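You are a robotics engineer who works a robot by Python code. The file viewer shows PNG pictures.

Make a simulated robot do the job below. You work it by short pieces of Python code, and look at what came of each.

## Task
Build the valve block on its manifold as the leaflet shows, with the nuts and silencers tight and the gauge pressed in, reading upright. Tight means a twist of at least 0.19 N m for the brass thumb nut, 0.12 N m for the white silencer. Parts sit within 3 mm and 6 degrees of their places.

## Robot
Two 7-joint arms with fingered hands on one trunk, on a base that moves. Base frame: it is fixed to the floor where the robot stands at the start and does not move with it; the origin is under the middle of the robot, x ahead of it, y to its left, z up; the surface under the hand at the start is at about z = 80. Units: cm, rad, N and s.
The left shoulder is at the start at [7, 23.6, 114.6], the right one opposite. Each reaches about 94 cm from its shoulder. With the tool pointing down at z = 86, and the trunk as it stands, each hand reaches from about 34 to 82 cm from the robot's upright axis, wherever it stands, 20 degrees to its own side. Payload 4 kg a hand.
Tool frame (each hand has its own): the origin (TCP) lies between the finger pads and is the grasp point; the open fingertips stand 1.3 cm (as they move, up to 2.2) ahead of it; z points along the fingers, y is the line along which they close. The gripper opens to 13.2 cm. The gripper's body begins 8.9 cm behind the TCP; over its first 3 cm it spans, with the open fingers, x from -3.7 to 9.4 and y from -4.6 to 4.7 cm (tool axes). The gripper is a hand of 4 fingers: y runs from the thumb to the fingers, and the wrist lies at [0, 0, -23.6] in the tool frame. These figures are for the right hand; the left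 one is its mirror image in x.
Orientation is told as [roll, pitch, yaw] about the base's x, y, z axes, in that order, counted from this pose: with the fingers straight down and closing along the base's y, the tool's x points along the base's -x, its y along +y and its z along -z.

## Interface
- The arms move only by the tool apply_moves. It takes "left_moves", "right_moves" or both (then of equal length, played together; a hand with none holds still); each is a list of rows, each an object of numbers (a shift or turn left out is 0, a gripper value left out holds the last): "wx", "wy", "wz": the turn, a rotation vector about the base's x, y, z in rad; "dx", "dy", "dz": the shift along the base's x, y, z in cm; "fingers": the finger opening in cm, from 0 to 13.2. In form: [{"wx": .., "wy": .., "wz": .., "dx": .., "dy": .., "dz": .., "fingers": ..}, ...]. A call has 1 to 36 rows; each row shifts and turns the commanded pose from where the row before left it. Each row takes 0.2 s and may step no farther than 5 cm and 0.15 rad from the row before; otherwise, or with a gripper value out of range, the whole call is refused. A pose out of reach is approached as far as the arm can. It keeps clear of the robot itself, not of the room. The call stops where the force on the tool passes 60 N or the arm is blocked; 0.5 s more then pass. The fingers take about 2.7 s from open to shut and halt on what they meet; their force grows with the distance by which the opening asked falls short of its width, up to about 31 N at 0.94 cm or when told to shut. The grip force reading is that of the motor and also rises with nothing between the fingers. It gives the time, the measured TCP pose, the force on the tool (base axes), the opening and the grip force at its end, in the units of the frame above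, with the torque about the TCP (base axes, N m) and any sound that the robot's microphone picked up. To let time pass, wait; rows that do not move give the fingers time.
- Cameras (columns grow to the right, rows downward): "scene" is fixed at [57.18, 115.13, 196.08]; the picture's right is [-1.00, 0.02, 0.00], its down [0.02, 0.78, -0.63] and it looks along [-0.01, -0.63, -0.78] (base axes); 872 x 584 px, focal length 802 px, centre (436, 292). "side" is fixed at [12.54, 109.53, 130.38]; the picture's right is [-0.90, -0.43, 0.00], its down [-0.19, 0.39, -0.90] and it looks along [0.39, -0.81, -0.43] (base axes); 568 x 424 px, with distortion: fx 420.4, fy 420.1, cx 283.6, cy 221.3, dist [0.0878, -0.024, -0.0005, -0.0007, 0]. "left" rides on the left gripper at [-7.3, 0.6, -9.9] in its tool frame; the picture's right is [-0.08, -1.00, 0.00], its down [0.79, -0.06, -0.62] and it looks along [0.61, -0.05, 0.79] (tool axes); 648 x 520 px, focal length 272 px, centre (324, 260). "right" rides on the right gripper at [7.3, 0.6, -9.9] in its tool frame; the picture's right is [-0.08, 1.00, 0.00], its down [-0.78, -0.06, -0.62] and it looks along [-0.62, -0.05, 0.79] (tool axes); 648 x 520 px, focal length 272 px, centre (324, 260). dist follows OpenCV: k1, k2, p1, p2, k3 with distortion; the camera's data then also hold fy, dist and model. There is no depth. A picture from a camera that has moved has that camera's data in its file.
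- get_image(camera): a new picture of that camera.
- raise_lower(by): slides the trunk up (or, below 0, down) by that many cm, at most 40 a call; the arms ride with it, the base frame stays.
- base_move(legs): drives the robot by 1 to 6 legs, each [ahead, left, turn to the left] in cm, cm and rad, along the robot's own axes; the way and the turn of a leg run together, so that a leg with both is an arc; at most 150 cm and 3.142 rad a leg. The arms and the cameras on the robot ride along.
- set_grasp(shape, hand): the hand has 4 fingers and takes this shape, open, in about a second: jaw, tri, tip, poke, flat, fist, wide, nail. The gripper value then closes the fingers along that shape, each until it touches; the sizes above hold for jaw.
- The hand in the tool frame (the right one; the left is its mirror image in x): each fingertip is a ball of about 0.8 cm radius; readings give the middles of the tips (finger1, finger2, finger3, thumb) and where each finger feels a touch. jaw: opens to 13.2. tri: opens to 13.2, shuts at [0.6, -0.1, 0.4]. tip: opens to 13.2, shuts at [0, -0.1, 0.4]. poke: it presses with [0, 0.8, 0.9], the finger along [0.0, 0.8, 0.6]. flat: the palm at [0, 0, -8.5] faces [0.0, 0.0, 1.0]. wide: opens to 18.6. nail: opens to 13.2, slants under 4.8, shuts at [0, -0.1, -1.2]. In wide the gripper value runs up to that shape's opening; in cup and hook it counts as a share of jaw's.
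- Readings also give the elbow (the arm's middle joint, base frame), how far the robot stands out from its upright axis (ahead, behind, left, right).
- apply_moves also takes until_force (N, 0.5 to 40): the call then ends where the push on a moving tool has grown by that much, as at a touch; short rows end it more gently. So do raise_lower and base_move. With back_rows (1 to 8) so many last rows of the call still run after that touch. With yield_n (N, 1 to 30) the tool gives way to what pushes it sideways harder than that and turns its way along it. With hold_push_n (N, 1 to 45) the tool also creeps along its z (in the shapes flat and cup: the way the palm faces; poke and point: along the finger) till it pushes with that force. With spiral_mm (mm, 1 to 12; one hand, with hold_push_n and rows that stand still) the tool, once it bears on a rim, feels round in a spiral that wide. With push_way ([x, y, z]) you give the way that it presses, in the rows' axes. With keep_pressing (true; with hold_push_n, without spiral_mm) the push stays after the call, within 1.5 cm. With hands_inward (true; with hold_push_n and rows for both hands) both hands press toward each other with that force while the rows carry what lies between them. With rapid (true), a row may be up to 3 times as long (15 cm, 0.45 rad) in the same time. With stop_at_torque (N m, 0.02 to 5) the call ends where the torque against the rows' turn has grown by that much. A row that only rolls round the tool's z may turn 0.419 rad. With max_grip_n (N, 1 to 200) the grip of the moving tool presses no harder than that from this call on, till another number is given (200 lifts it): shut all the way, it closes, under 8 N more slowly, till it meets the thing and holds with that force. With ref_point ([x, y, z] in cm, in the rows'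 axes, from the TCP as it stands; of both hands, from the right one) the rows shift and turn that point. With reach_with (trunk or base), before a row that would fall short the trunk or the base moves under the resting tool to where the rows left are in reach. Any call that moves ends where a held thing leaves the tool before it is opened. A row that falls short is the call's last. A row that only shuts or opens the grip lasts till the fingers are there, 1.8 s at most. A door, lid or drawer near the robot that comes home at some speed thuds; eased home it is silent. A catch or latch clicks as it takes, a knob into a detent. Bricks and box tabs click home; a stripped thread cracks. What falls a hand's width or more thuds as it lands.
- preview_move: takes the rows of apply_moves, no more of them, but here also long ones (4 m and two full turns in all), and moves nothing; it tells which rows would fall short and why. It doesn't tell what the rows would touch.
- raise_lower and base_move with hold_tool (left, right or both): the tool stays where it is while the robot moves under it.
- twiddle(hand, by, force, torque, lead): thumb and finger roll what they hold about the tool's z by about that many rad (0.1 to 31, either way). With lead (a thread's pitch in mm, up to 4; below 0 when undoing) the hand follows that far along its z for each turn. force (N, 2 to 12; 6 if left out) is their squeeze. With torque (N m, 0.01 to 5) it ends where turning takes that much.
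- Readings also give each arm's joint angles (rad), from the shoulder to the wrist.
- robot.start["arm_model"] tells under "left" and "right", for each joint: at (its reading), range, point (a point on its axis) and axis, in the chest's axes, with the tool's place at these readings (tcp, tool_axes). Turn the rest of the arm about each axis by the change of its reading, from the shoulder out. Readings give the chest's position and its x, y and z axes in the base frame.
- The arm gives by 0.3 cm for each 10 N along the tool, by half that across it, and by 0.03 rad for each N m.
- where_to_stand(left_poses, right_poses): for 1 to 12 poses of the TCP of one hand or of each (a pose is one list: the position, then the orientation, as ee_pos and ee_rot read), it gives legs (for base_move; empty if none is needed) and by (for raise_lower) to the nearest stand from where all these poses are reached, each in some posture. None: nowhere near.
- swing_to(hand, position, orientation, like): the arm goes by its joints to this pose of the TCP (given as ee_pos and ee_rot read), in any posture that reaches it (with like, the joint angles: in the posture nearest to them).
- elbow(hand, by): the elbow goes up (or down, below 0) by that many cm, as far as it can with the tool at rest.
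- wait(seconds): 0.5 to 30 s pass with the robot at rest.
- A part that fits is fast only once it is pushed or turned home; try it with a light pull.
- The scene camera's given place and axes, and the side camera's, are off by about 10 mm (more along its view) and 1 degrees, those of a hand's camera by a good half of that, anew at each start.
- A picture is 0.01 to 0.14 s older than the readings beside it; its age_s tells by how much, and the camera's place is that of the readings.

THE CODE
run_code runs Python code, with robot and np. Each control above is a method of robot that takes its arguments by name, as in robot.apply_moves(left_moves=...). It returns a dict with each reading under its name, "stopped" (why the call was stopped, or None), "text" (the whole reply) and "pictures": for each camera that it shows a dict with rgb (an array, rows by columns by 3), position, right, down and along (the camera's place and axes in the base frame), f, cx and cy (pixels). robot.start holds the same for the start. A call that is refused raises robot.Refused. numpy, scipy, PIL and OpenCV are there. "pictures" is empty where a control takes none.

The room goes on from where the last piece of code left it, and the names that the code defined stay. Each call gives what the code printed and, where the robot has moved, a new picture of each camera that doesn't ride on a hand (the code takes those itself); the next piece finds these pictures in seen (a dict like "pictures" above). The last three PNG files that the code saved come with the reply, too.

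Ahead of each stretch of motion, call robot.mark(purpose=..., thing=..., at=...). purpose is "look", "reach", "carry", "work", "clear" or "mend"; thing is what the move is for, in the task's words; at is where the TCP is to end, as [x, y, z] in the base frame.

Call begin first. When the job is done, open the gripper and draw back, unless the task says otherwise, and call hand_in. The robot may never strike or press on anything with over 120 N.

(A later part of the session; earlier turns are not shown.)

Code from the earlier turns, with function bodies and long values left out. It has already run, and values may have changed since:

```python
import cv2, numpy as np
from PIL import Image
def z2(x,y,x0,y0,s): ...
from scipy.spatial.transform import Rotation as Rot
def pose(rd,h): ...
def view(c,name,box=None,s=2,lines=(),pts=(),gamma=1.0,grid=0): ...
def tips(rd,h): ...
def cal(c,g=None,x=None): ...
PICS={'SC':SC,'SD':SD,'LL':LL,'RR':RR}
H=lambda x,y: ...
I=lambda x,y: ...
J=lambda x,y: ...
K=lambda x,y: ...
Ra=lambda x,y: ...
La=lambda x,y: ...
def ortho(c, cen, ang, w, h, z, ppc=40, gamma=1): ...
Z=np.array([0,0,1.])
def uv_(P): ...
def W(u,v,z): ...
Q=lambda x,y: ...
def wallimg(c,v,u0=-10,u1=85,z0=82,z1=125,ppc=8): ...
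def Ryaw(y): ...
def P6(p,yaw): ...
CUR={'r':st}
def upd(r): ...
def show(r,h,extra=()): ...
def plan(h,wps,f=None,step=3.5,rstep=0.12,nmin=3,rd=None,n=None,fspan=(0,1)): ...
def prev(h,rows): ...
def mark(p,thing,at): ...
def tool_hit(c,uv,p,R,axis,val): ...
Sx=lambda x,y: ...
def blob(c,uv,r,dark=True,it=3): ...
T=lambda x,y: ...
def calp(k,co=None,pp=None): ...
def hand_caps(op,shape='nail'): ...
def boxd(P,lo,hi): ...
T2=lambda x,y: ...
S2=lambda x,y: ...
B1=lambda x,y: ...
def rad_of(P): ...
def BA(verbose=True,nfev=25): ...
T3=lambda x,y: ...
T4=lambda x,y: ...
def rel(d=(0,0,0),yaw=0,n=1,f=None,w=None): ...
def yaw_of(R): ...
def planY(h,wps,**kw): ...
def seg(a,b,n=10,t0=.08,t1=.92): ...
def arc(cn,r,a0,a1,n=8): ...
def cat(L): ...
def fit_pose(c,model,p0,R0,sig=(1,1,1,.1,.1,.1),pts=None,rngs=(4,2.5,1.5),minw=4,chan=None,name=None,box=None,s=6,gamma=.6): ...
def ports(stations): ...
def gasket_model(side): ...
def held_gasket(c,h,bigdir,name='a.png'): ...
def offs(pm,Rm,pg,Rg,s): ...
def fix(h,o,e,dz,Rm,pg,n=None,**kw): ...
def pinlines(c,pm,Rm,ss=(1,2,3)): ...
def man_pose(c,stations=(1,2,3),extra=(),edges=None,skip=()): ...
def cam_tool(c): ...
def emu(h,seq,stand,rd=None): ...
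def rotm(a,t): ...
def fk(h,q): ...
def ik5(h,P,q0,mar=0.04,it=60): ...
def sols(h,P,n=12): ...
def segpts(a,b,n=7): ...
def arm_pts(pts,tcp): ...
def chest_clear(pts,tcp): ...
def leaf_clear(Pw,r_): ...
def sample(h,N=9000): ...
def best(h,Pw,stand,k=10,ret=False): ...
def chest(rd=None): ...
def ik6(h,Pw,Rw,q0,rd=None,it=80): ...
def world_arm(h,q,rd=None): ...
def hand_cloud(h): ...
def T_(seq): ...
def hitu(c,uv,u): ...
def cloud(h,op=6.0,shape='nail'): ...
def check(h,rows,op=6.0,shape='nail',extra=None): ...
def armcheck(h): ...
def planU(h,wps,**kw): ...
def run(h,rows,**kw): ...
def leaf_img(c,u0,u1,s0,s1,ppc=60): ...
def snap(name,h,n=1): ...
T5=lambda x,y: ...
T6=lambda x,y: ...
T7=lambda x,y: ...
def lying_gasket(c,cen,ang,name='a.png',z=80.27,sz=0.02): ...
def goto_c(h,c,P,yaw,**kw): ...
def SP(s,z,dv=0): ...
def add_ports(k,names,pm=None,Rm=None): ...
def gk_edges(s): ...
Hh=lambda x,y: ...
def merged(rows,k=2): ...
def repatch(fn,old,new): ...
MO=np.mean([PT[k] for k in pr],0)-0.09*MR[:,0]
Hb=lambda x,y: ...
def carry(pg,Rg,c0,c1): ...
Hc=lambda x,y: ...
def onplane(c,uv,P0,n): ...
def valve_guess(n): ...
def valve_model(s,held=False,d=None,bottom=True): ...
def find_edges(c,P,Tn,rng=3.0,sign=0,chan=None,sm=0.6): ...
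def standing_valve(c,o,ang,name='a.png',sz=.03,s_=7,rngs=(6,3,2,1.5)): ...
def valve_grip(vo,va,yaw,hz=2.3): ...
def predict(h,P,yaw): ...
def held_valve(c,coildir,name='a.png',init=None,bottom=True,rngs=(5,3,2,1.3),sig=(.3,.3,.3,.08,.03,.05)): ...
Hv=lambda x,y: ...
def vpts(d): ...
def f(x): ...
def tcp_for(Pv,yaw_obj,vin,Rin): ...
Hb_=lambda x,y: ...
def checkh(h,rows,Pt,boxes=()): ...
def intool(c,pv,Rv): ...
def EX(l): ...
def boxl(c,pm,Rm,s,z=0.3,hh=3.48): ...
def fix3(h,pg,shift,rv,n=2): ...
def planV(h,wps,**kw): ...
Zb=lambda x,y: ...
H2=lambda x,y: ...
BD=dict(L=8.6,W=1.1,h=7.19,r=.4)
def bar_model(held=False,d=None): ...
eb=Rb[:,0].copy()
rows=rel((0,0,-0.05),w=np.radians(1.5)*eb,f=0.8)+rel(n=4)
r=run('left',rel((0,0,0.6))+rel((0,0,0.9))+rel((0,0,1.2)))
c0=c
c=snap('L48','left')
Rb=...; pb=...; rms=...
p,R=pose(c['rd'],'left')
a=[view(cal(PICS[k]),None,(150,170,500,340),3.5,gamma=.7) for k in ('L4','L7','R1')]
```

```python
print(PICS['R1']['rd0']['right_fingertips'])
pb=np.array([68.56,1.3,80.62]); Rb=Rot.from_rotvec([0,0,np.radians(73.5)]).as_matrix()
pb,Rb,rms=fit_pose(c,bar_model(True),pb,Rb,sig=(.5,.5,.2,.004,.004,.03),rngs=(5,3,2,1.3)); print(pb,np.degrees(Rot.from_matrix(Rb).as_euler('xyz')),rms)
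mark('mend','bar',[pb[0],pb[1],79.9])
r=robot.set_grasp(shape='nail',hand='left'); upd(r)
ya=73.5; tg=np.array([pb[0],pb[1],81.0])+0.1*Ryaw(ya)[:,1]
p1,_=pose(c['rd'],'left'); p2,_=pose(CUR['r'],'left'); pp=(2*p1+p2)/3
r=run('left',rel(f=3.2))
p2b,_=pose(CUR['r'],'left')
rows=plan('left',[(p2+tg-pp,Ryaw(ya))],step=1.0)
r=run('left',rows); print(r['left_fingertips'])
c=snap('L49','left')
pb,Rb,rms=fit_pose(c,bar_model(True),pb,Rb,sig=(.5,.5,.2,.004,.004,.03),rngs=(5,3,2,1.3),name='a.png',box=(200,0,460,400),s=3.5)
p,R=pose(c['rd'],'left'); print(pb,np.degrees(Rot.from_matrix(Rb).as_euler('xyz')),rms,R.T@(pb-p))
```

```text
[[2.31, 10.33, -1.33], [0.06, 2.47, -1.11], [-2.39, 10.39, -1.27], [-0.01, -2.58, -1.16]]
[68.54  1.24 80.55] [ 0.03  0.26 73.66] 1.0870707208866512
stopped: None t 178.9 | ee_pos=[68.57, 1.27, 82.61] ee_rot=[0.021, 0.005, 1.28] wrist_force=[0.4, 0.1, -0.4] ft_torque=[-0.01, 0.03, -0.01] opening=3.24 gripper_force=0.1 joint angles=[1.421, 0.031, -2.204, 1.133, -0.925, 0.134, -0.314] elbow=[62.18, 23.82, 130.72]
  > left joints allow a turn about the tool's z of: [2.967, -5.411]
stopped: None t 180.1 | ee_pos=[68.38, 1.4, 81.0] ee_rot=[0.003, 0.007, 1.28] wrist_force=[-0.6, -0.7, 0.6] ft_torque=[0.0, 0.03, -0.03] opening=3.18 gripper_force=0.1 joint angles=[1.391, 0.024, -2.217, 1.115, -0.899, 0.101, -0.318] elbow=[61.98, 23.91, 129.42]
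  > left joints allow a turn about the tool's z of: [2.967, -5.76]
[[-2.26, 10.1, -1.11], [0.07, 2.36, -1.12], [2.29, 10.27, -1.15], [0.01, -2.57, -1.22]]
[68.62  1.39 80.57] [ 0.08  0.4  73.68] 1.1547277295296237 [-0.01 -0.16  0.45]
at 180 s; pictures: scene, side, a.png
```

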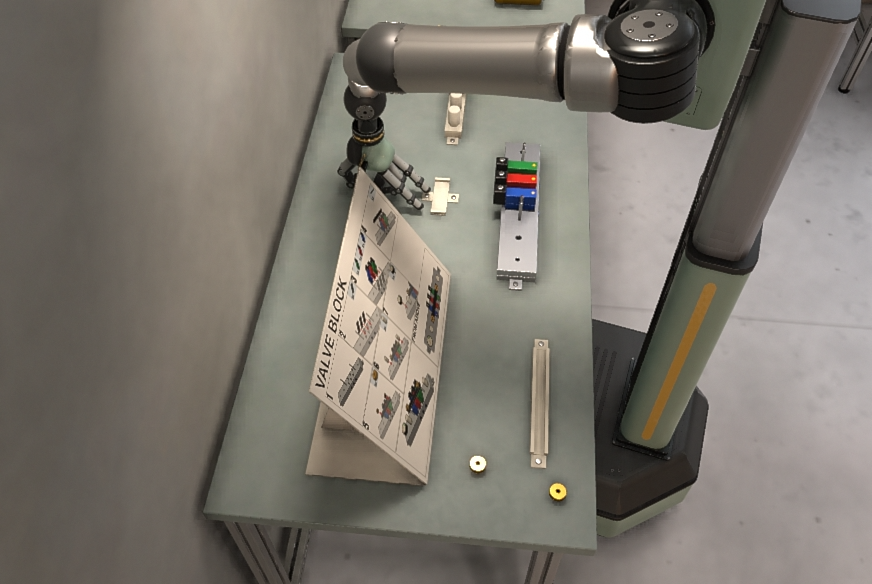

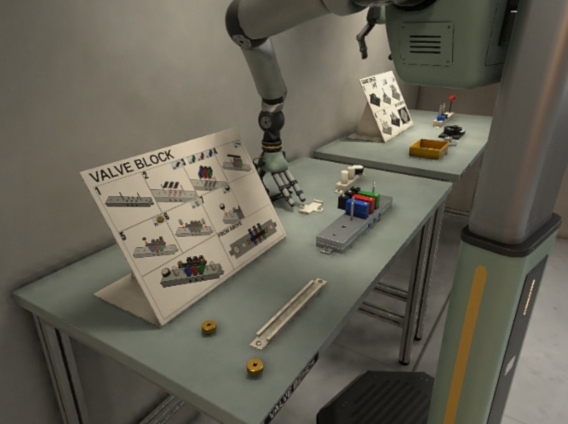

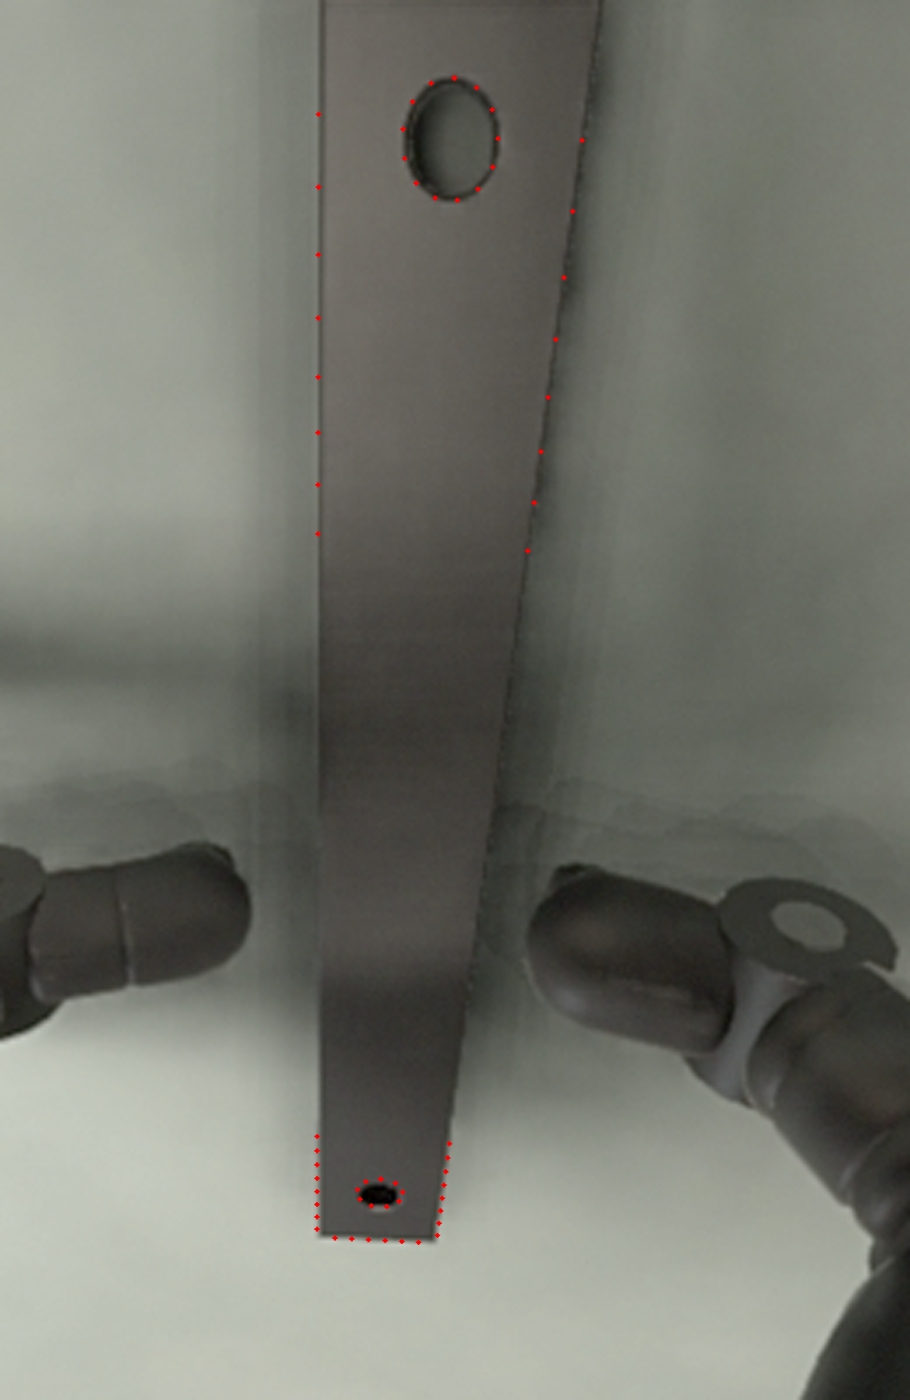

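```python
r=run('left',rel((0,0,-0.7))+rel((0,0,-1.0),n=5),until_force=3); print(r['left_fingertips'])
ok=r['stopped'] is not None and r['left_ee_pos'][2]<80.15
if ok:
    r=run('left',rel(f=0.0)+rel(n=5),max_grip_n=6,hold_push_n=4); print(r['left_fingertips'])
c=snap('L50','left')
pb,Rb,rms=fit_pose(c,bar_model(True),pb,Rb,sig=(.5,.5,.2,.01,.004,.03),rngs=(5,3,2,1.3),name='a.png',box=(200,0,460,400),s=3.5)
p,R=pose(c['rd'],'left'); print(pb,np.degrees(Rot.from_matrix(Rb).as_euler('xyz')),rms,R.T@(pb-p))
```

```text
stopped: stopped in row 6 (left hand): the force on the tool changed by as much as was asked; the commanded pose now lies on the row's line, as far along as the tool got t 181.8 | ee_pos=[68.47, 1.28, 79.85] ee_rot=[0.004, 0.006, 1.282] wrist_force=[0.4, -0.8, 2.3] ft_torque=[0.04, 0.27, -0.02] opening=3.18 gripper_force=0.0 joint angles=[1.365, 0.009, -2.225, 1.07, -0.888, 0.11, -0.333] elbow=[61.58, 23.32, 128.55]
  > left_touch: [-, -, [2.29, 10.37, -0.75], -]
  > left joints allow a turn about the tool's z of: [2.793, -5.585]
  > stopped in row 6 (left hand): the force on the tool changed by as much as was asked; the commanded pose now lies on the row's line, as far along as the tool got
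[[-2.26, 10.1, -1.11], [0.07, 2.36, -1.12], [2.37, 10.36, -1.3], [0.01, -2.57, -1.22]]
stopped: None t 184.0 | ee_pos=[68.29, 1.31, 80.09] ee_rot=[0.015, 0.004, 1.279] wrist_force=[-1.3, 1.3, 5.1] ft_torque=[0.08, 0.52, -0.03] opening=1.55 gripper_force=5.5 joint angles=[1.368, 0.01, -2.222, 1.075, -0.895, 0.119, -0.333] elbow=[61.44, 23.32, 129.03]
  > left_touch: [[-2.32, 9.25, 0.2], [-0.12, 0.9, -0.63], [2.36, 9.92, -0.3], [0.1, -1.34, -0.58]]
  > left joints allow a turn about the tool's z of: [2.793, -5.585]
[[-2.35, 9.35, -0.42], [0.05, 1.38, -1.03], [2.35, 9.84, -0.89], [-0.06, -2.01, -1.29]]
[68.52  1.37 80.54] [ 0.36  0.5  73.5 ] 1.1969983786121345 [-0.01 -0.24 -0.44]
at 184 s; pictures: scene, side, a.png
```

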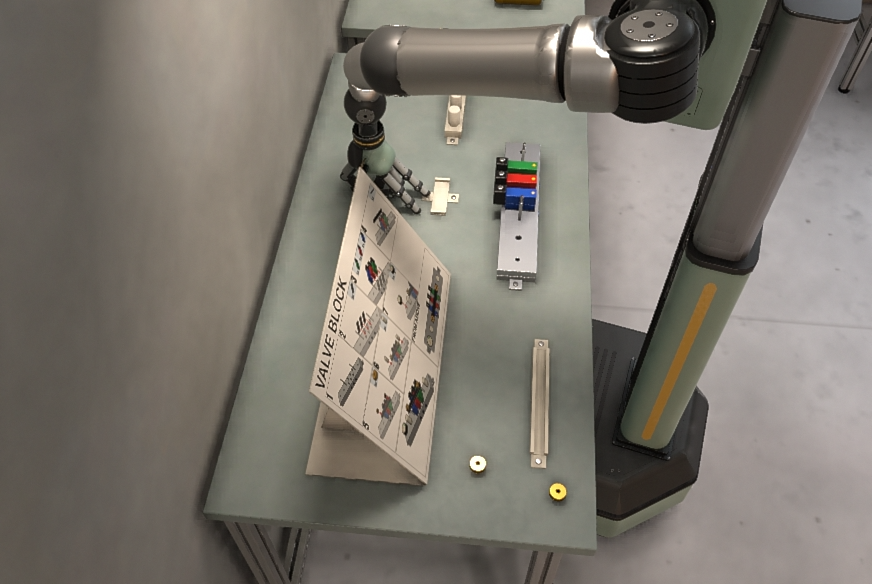

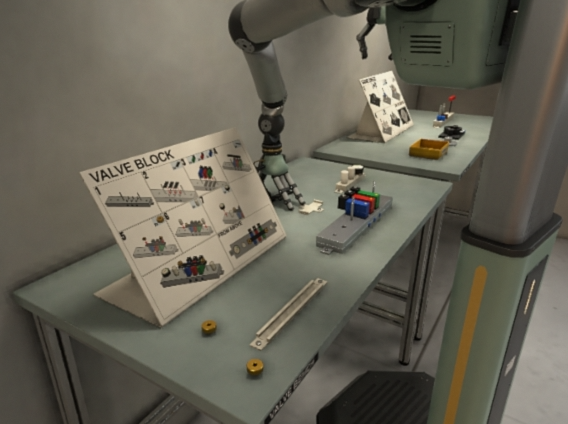

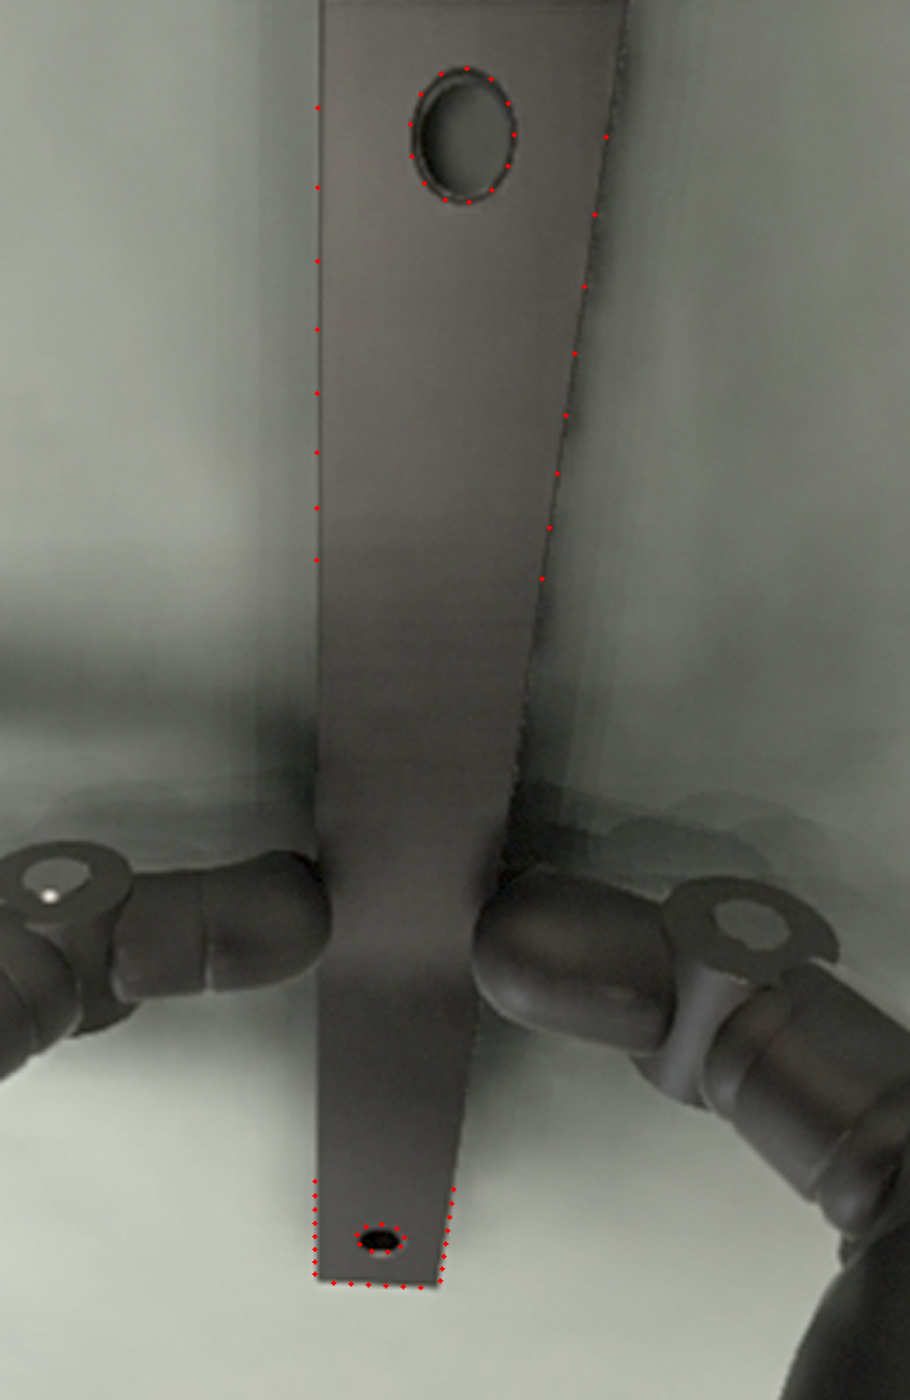

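```python
eb=Rb[:,0].copy(); eb[2]=0; eb/=np.linalg.norm(eb); tv=np.cross(eb,Z)
r=run('left',rel(0.15*tv,w=np.radians(2.9)*eb,f=2.8,n=2)+rel(n=1))
r=run('left',rel(n=4),hold_push_n=4); print(r['left_fingertips'])
c=snap('L51','left')
pb,Rb,rms=fit_pose(c,bar_model(True),pb,Rb,sig=(.5,.5,.2,.01,.004,.03),rngs=(5,3,2,1.3),name='a.png',box=(200,170,460,340),s=5)
p,R=pose(c['rd'],'left'); print(pb,np.degrees(Rot.from_matrix(Rb).as_euler('xyz')),rms,R.T@(pb-p))
```

```text
stopped: None t 186.0 | ee_pos=[68.65, 1.32, 80.11] ee_rot=[0.05, 0.0, 1.286] wrist_force=[-0.1, -0.1, 0.4] ft_torque=[-0.01, 0.01, 0.0] opening=2.63 gripper_force=0.1 joint angles=[1.356, -0.016, -2.229, 0.998, -0.915, 0.188, -0.365] elbow=[61.11, 22.48, 128.06]
  > left joints allow a turn about the tool's z of: [2.793, -5.585]
stopped: None t 187.2 | ee_pos=[68.62, 1.33, 79.67] ee_rot=[0.044, 0.002, 1.285] wrist_force=[1.1, 0.4, 4.3] ft_torque=[-0.01, -0.08, 0.0] opening=2.96 gripper_force=0.1 joint angles=[1.351, -0.016, -2.231, 0.995, -0.909, 0.182, -0.365] elbow=[60.97, 22.3, 128.16]
  > left_touch: [-, -, [2.25, 10.29, -0.39], [0.07, -2.38, -0.37]]
  > left joints allow a turn about the tool's z of: [2.793, -5.585]
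[[-2.28, 10.21, -1.18], [0.02, 2.23, -1.14], [2.3, 10.12, -1.22], [-0.02, -2.39, -1.33]]
[68.62  1.41 80.69] [ 0.49  0.45 73.27] 1.1204716650969733 [-0.07 -0.04 -0.85]
at 187 s; pictures: scene, side, a.png
```

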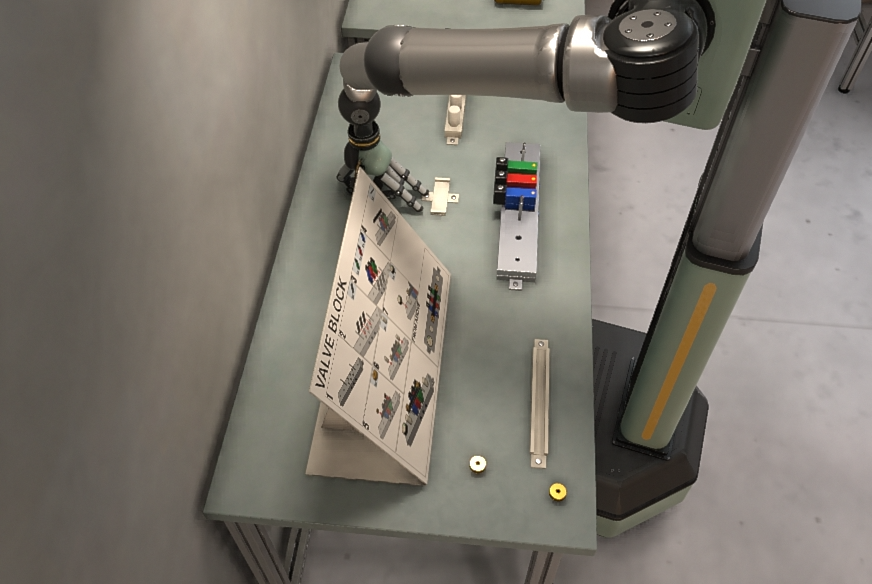

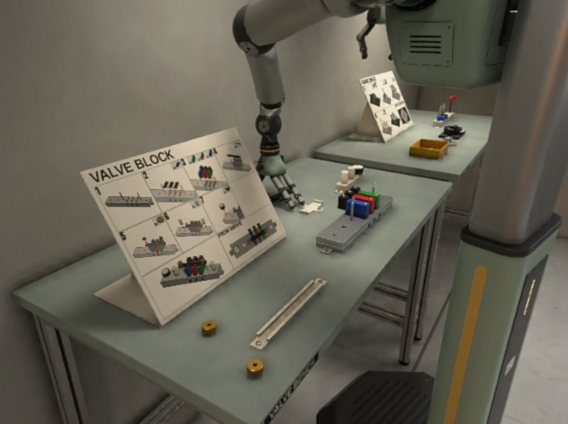

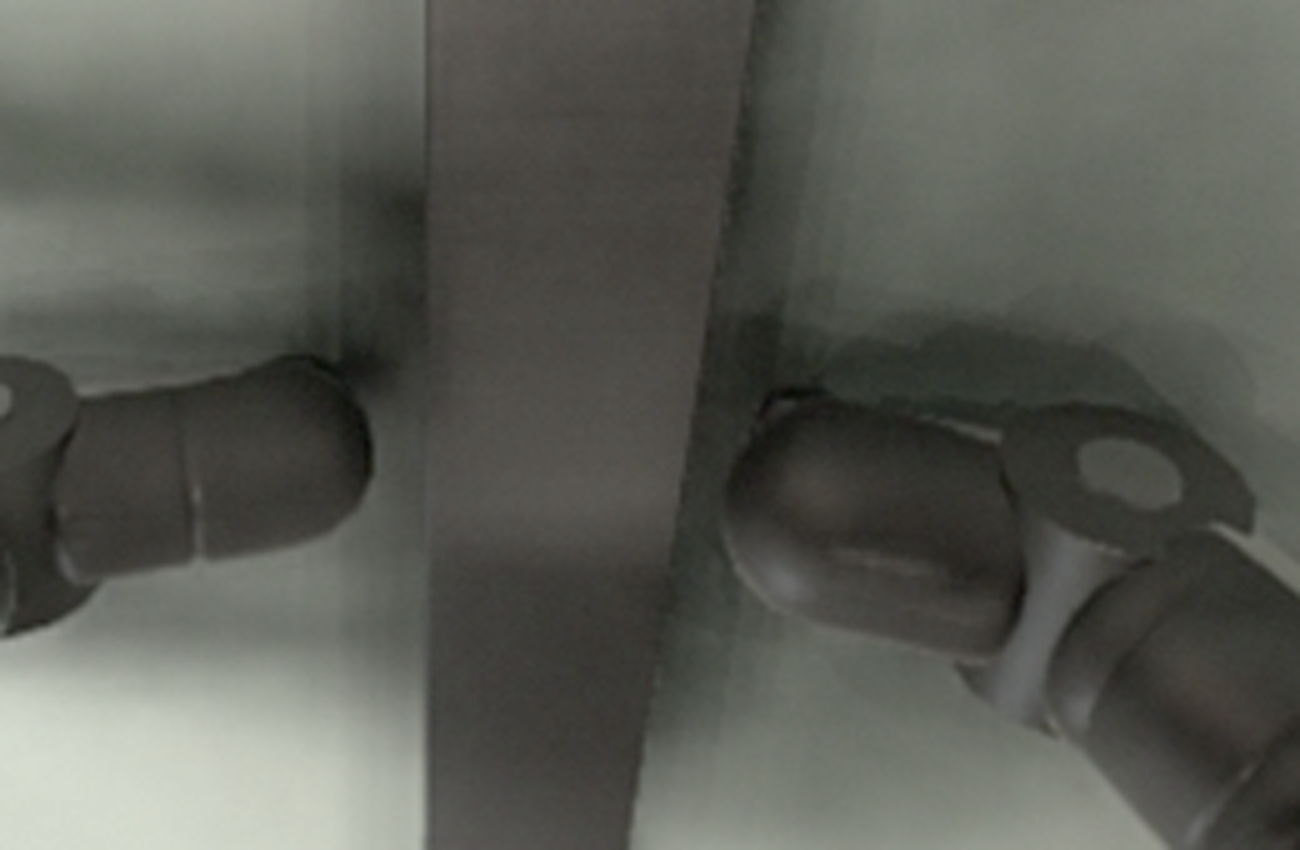

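```python
r=run('left',rel(f=1.2)+rel(n=5),max_grip_n=8,hold_push_n=6); print(r['left_fingertips'])
c=snap('L52','left')
pb,Rb,rms=fit_pose(c,bar_model(True),pb,Rb,sig=(.5,.5,.2,.02,.004,.03),rngs=(5,3,2,1.3),name='a.png',box=(200,170,460,340),s=5)
p,R=pose(c['rd'],'left'); print(pb,np.degrees(Rot.from_matrix(Rb).as_euler('xyz')),rms,R.T@(pb-p))
```

```text
stopped: None t 189.4 | ee_pos=[68.35, 1.26, 79.86] ee_rot=[0.07, 0.003, 1.284] wrist_force=[-2.0, 1.5, 7.6] ft_torque=[0.12, 0.62, -0.04] opening=1.64 gripper_force=8.0 joint angles=[1.349, -0.023, -2.231, 0.972, -0.918, 0.215, -0.379] elbow=[60.85, 22.19, 128.36]
  > left_touch: [[-2.36, 8.88, 0.38], [-0.01, 1.05, -0.98], [2.29, 9.39, 0.08], [-0.01, -1.2, -1.07]]
  > left joints allow a turn about the tool's z of: [2.793, -5.585]
[[-2.3, 8.9, -0.19], [0.03, 1.46, -1.18], [2.3, 9.31, -0.38], [0.01, -1.89, -1.28]]
[68.49  1.52 80.59] [ 1.22  0.4  73.24] 1.1589791107404834 [-0.06 -0.14 -0.79]
at 189 s; pictures: scene, side, a.png
```

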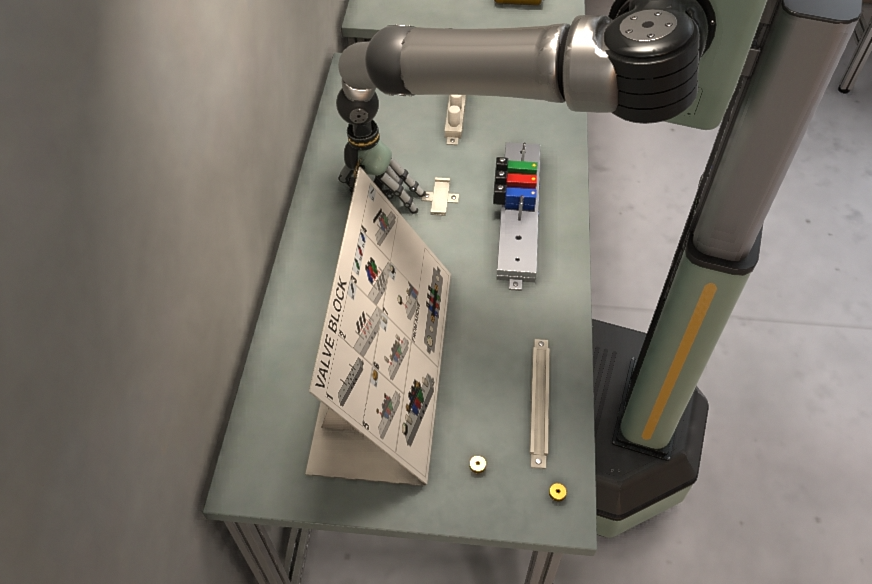

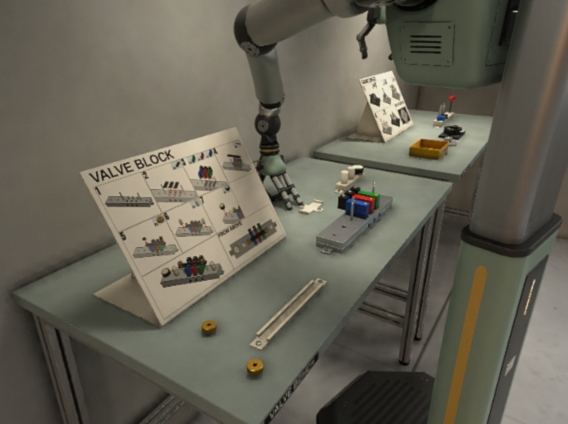

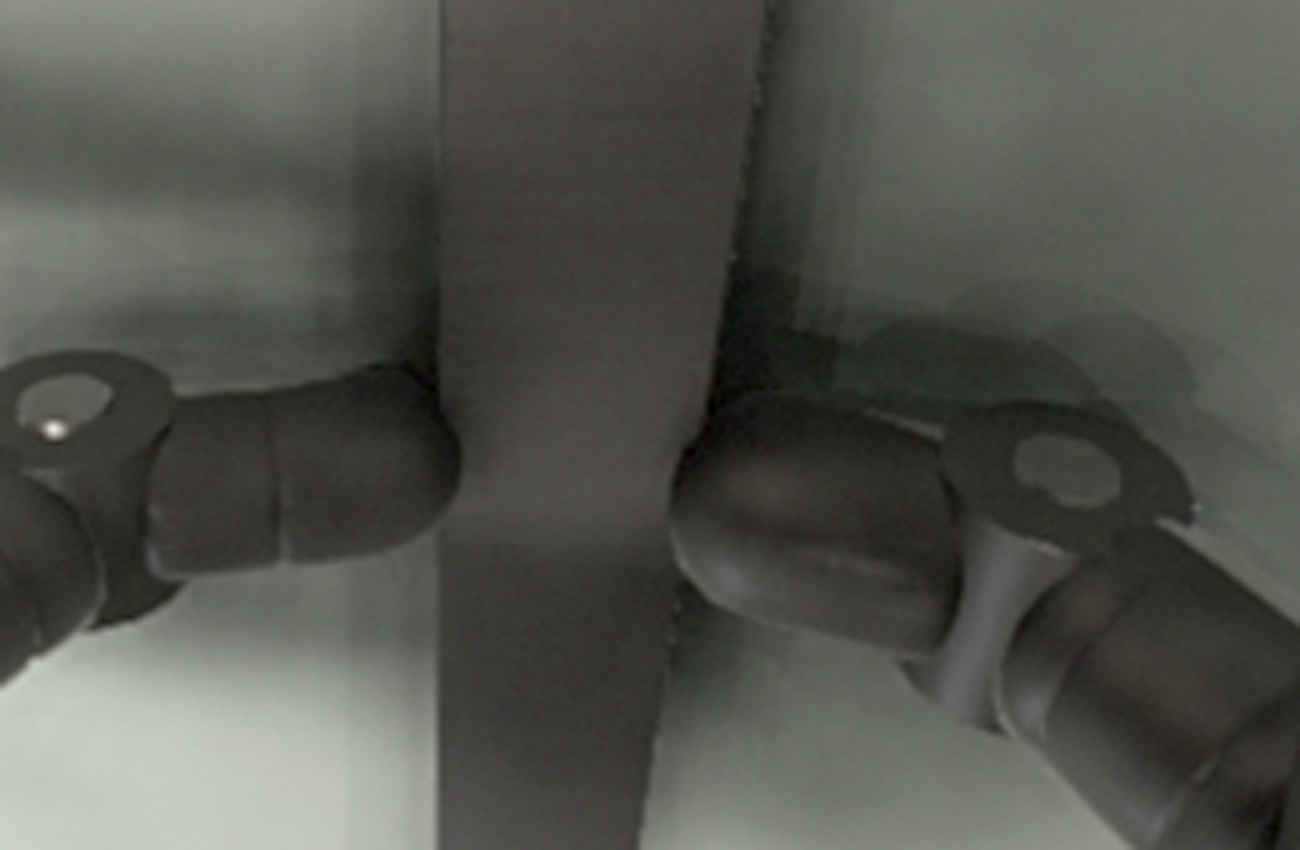

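```python
r=run('left',rel((0,0,0),w=-np.radians(0.8)*eb,f=2.6)+rel(n=2))
r=run('left',rel(n=4),hold_push_n=12); print(r['left_fingertips'])
r=run('left',rel(f=1.2)+rel(n=5),max_grip_n=8,hold_push_n=12); print(r['left_fingertips'])
c=snap('L53','left')
pb,Rb,rms=fit_pose(c,bar_model(True),pb,Rb,sig=(.5,.5,.2,.02,.004,.03),rngs=(5,3,2,1.3),name='a.png',box=(200,170,460,340),s=5)
p,R=pose(c['rd'],'left'); print(pb,np.degrees(Rot.from_matrix(Rb).as_euler('xyz')),rms,R.T@(pb-p))
```

```text
stopped: None t 191.4 | ee_pos=[68.68, 1.3, 79.81] ee_rot=[0.057, 0.004, 1.281] wrist_force=[1.5, 0.0, 8.1] ft_torque=[0.21, 0.68, -0.01] opening=2.36 gripper_force=0.1 joint angles=[1.351, -0.019, -2.227, 0.983, -0.916, 0.199, -0.377] elbow=[60.69, 22.51, 128.17]
  > left_touch: [[-2.2, 8.85, 0.41], -, [2.36, 9.42, 0.21], -]
  > left joints allow a turn about the tool's z of: [2.793, -5.585]
stopped: None t 192.7 | ee_pos=[68.66, 1.28, 79.95] ee_rot=[0.068, 0.002, 1.282] wrist_force=[2.2, 1.1, 12.0] ft_torque=[0.43, 0.95, 0.02] opening=2.58 gripper_force=0.2 joint angles=[1.347, -0.026, -2.229, 0.965, -0.923, 0.216, -0.382] elbow=[61.01, 22.13, 127.96]
  > left_touch: [[-2.34, 8.67, 0.45], -, [2.41, 9.31, 0.31], -]
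  > left joints allow a turn about the tool's z of: [2.793, -5.585]
[[-2.34, 8.78, -0.08], [-0.08, 2.04, -1.02], [2.26, 8.9, -0.11], [0.04, -2.39, -1.35]]
stopped: None t 194.8 | ee_pos=[68.62, 1.31, 79.53] ee_rot=[0.058, 0.006, 1.282] wrist_force=[0.4, -0.1, 13.1] ft_torque=[0.22, 0.71, -0.01] opening=1.78 gripper_force=7.8 joint angles=[1.344, -0.023, -2.229, 0.972, -0.915, 0.202, -0.379] elbow=[60.97, 22.34, 127.95]
  > left_touch: [[-2.36, 9.21, 0.2], [0.06, 0.88, -1.13], [2.33, 10.28, -0.26], [0.0, -1.59, -0.9]]
  > left joints allow a turn about the tool's z of: [2.793, -5.585]
[[-2.31, 9.31, -0.39], [0.01, 1.53, -1.09], [2.3, 9.38, -0.43], [-0.03, -1.97, -1.42]]
[68.76  1.41 80.92] [ 0.02 -1.   73.67] 1.2536816331812766 [-0.25 -0.15 -1.24]
at 195 s; pictures: scene, side, a.png
```

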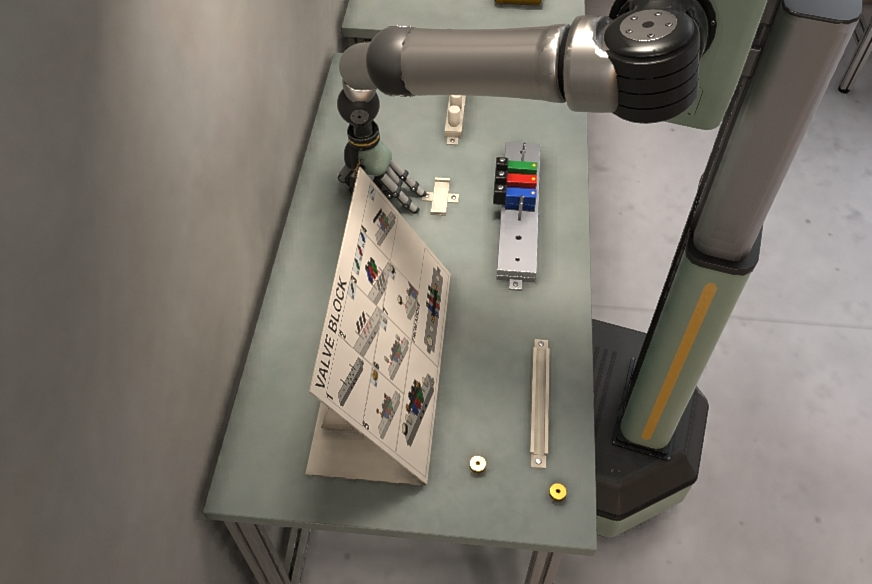

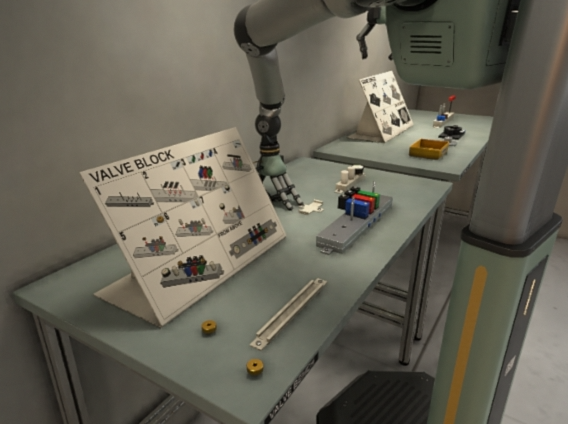

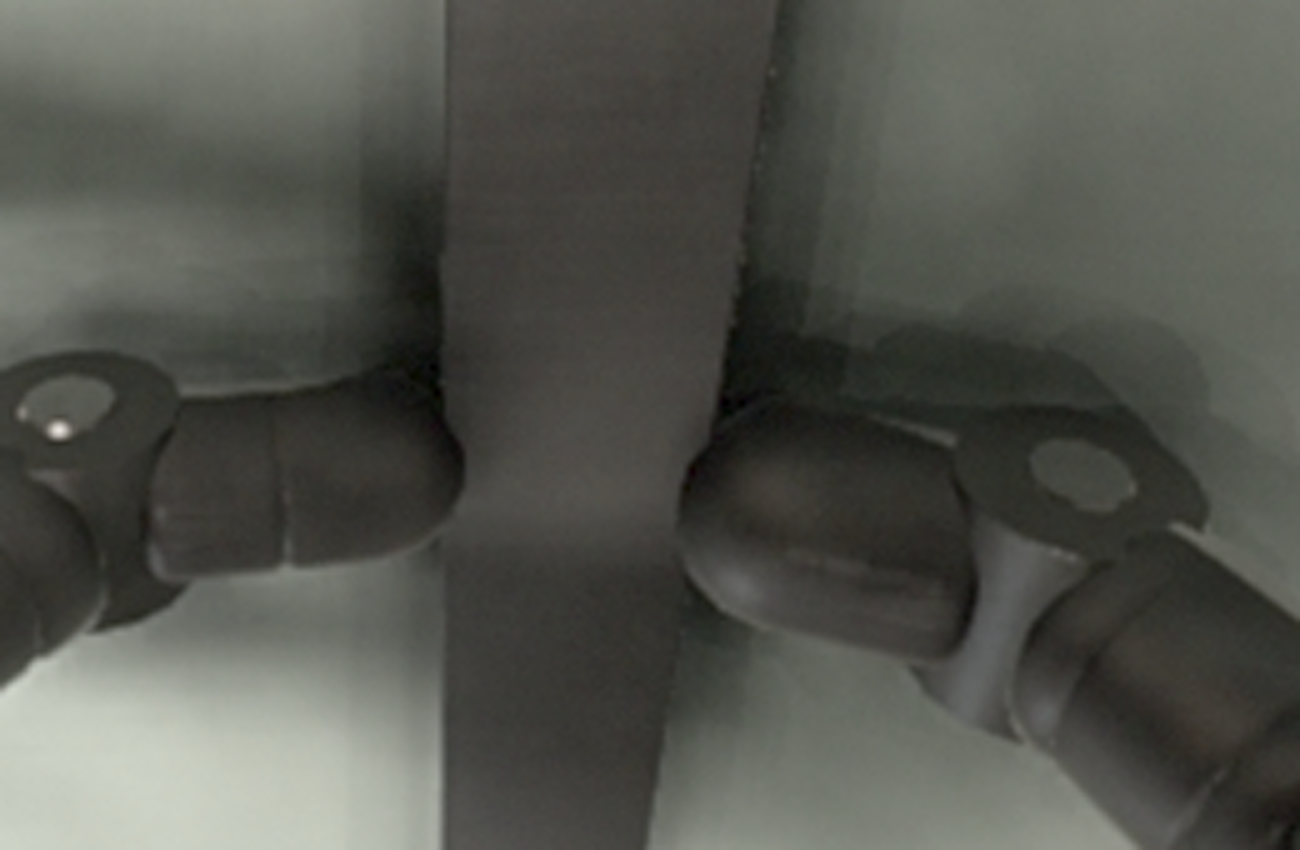

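```python
mark('carry','bar',list(MO+[0,0,4.0]))
r=run('left',rel((0,0,0.5),n=2)+rel((0,0,2.4),n=3)); print(r['left_fingertips'])
c0=c; c=snap('L54','left')
p,R=pose(c['rd'],'left'); 
view(c,'a.png',(200,0,460,400),3.5,gamma=.6)
```

```text
stopped: None t 196.3 | ee_pos=[68.52, 1.27, 82.06] ee_rot=[0.037, 0.001, 1.284] wrist_force=[-0.2, -0.3, -1.0] ft_torque=[-0.01, -0.02, -0.02] opening=1.46 gripper_force=8.3 joint angles=[1.401, 0.023, -2.194, 1.094, -0.941, 0.147, -0.337] elbow=[62.19, 23.41, 129.93]
  > left_touch: [-, [0.01, 0.88, -0.49], -, [-0.02, -1.31, -0.37]]
  > left joints allow a turn about the tool's z of: [2.967, -5.585]
[[-2.23, 8.65, 0.04], [-0.04, 1.42, -1.15], [2.34, 8.87, -0.09], [-0.04, -1.93, -1.18]]
at 196 s; pictures: scene, side, a.png
```

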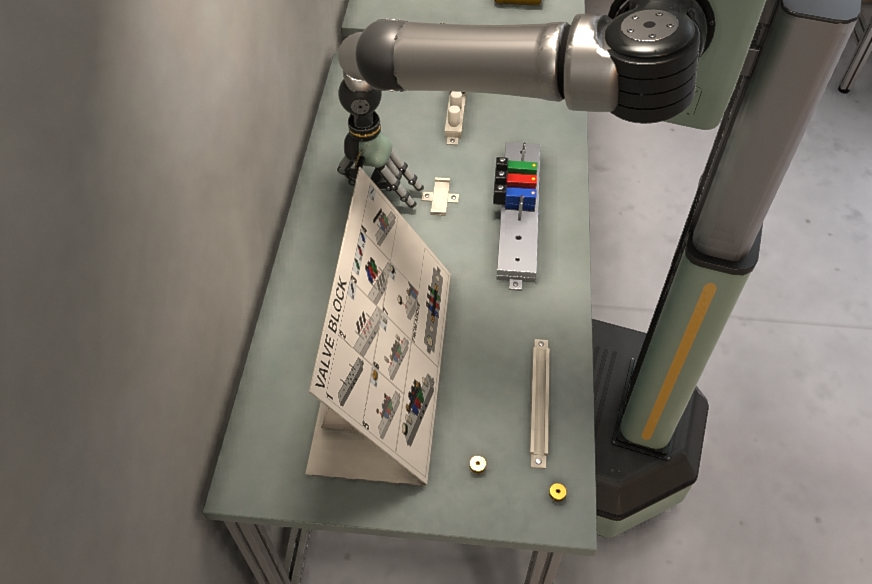

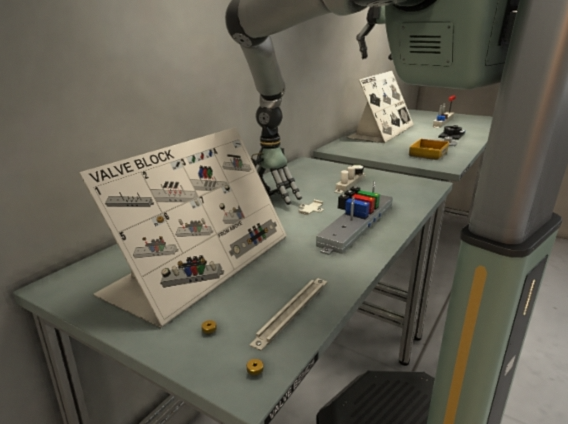

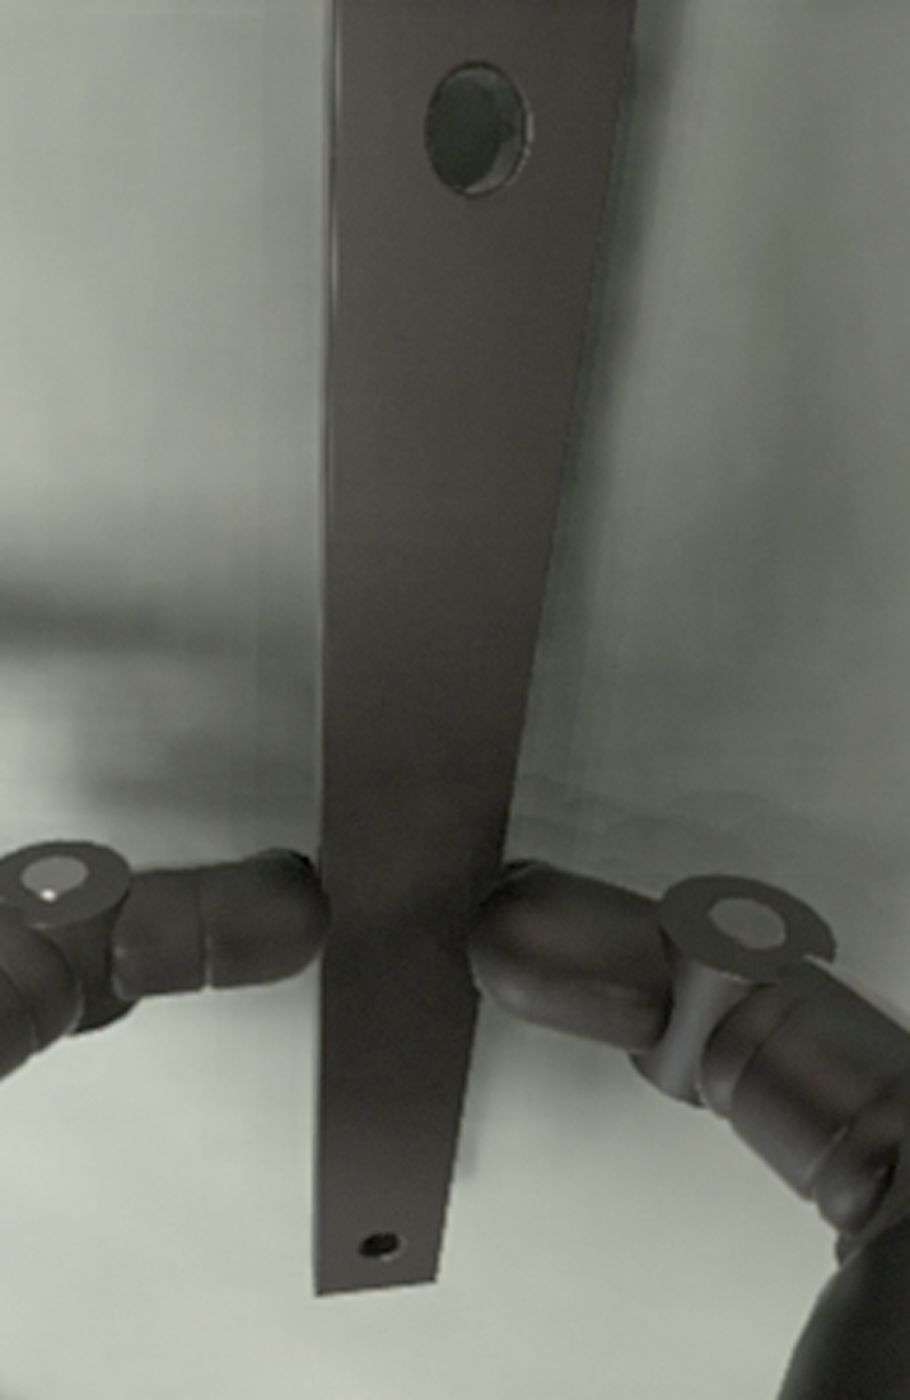

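```python
H3=lambda x,y:z2(x,y,200,0,3.5)
BD.update(W=1.08,h=7.19,L=8.55)
pts=[(np.array([7.19,0,0.]),np.array(H3(479,129))),(np.array([-7.19,0,0.]),np.array(H3(381,1246))),(np.array([-8.55,1.08,0.]),np.array(H3(315,1296))),(np.array([-8.55,-1.08,0.]),np.array(H3(437,1281)))]
pb=p+R@np.array([0,-.2,-.5]); Rb=Rot.from_euler('xyz',[10,0,73.5],degrees=True).as_matrix()
pb,Rb,rms=fit_pose(c,None,pb,Rb,sig=(.5,.5,.5,.3,.1,.05),pts=pts,rngs=(1,))
print(pb,np.degrees(Rot.from_matrix(Rb).as_euler('xyz')),rms,R.T@(pb-p))
pb,Rb,rms=fit_pose(c,bar_model(True),pb,Rb,sig=(.5,.5,.5,.1,.1,.05),pts=pts,rngs=(2,1.3),name='a.png',box=(200,0,460,400),s=3.5)
print(pb,np.degrees(Rot.from_matrix(Rb).as_euler('xyz')),rms,R.T@(pb-p))
view(c,'b.png',(270,225,370,300),12,gamma=.45)
view(c,'c.png',(280,330,340,385),16,gamma=.6)
```

```text
[68.77  1.29 82.95] [12.69 -1.63 73.41] 0.2106342380844237 [-0.05 -0.3  -0.86]
[68.74  1.3  82.76] [12.38 -0.23 73.42] 1.360955353652164 [-0.05 -0.27 -0.67]
at 196 s; pictures: a.png, b.png, c.png
```

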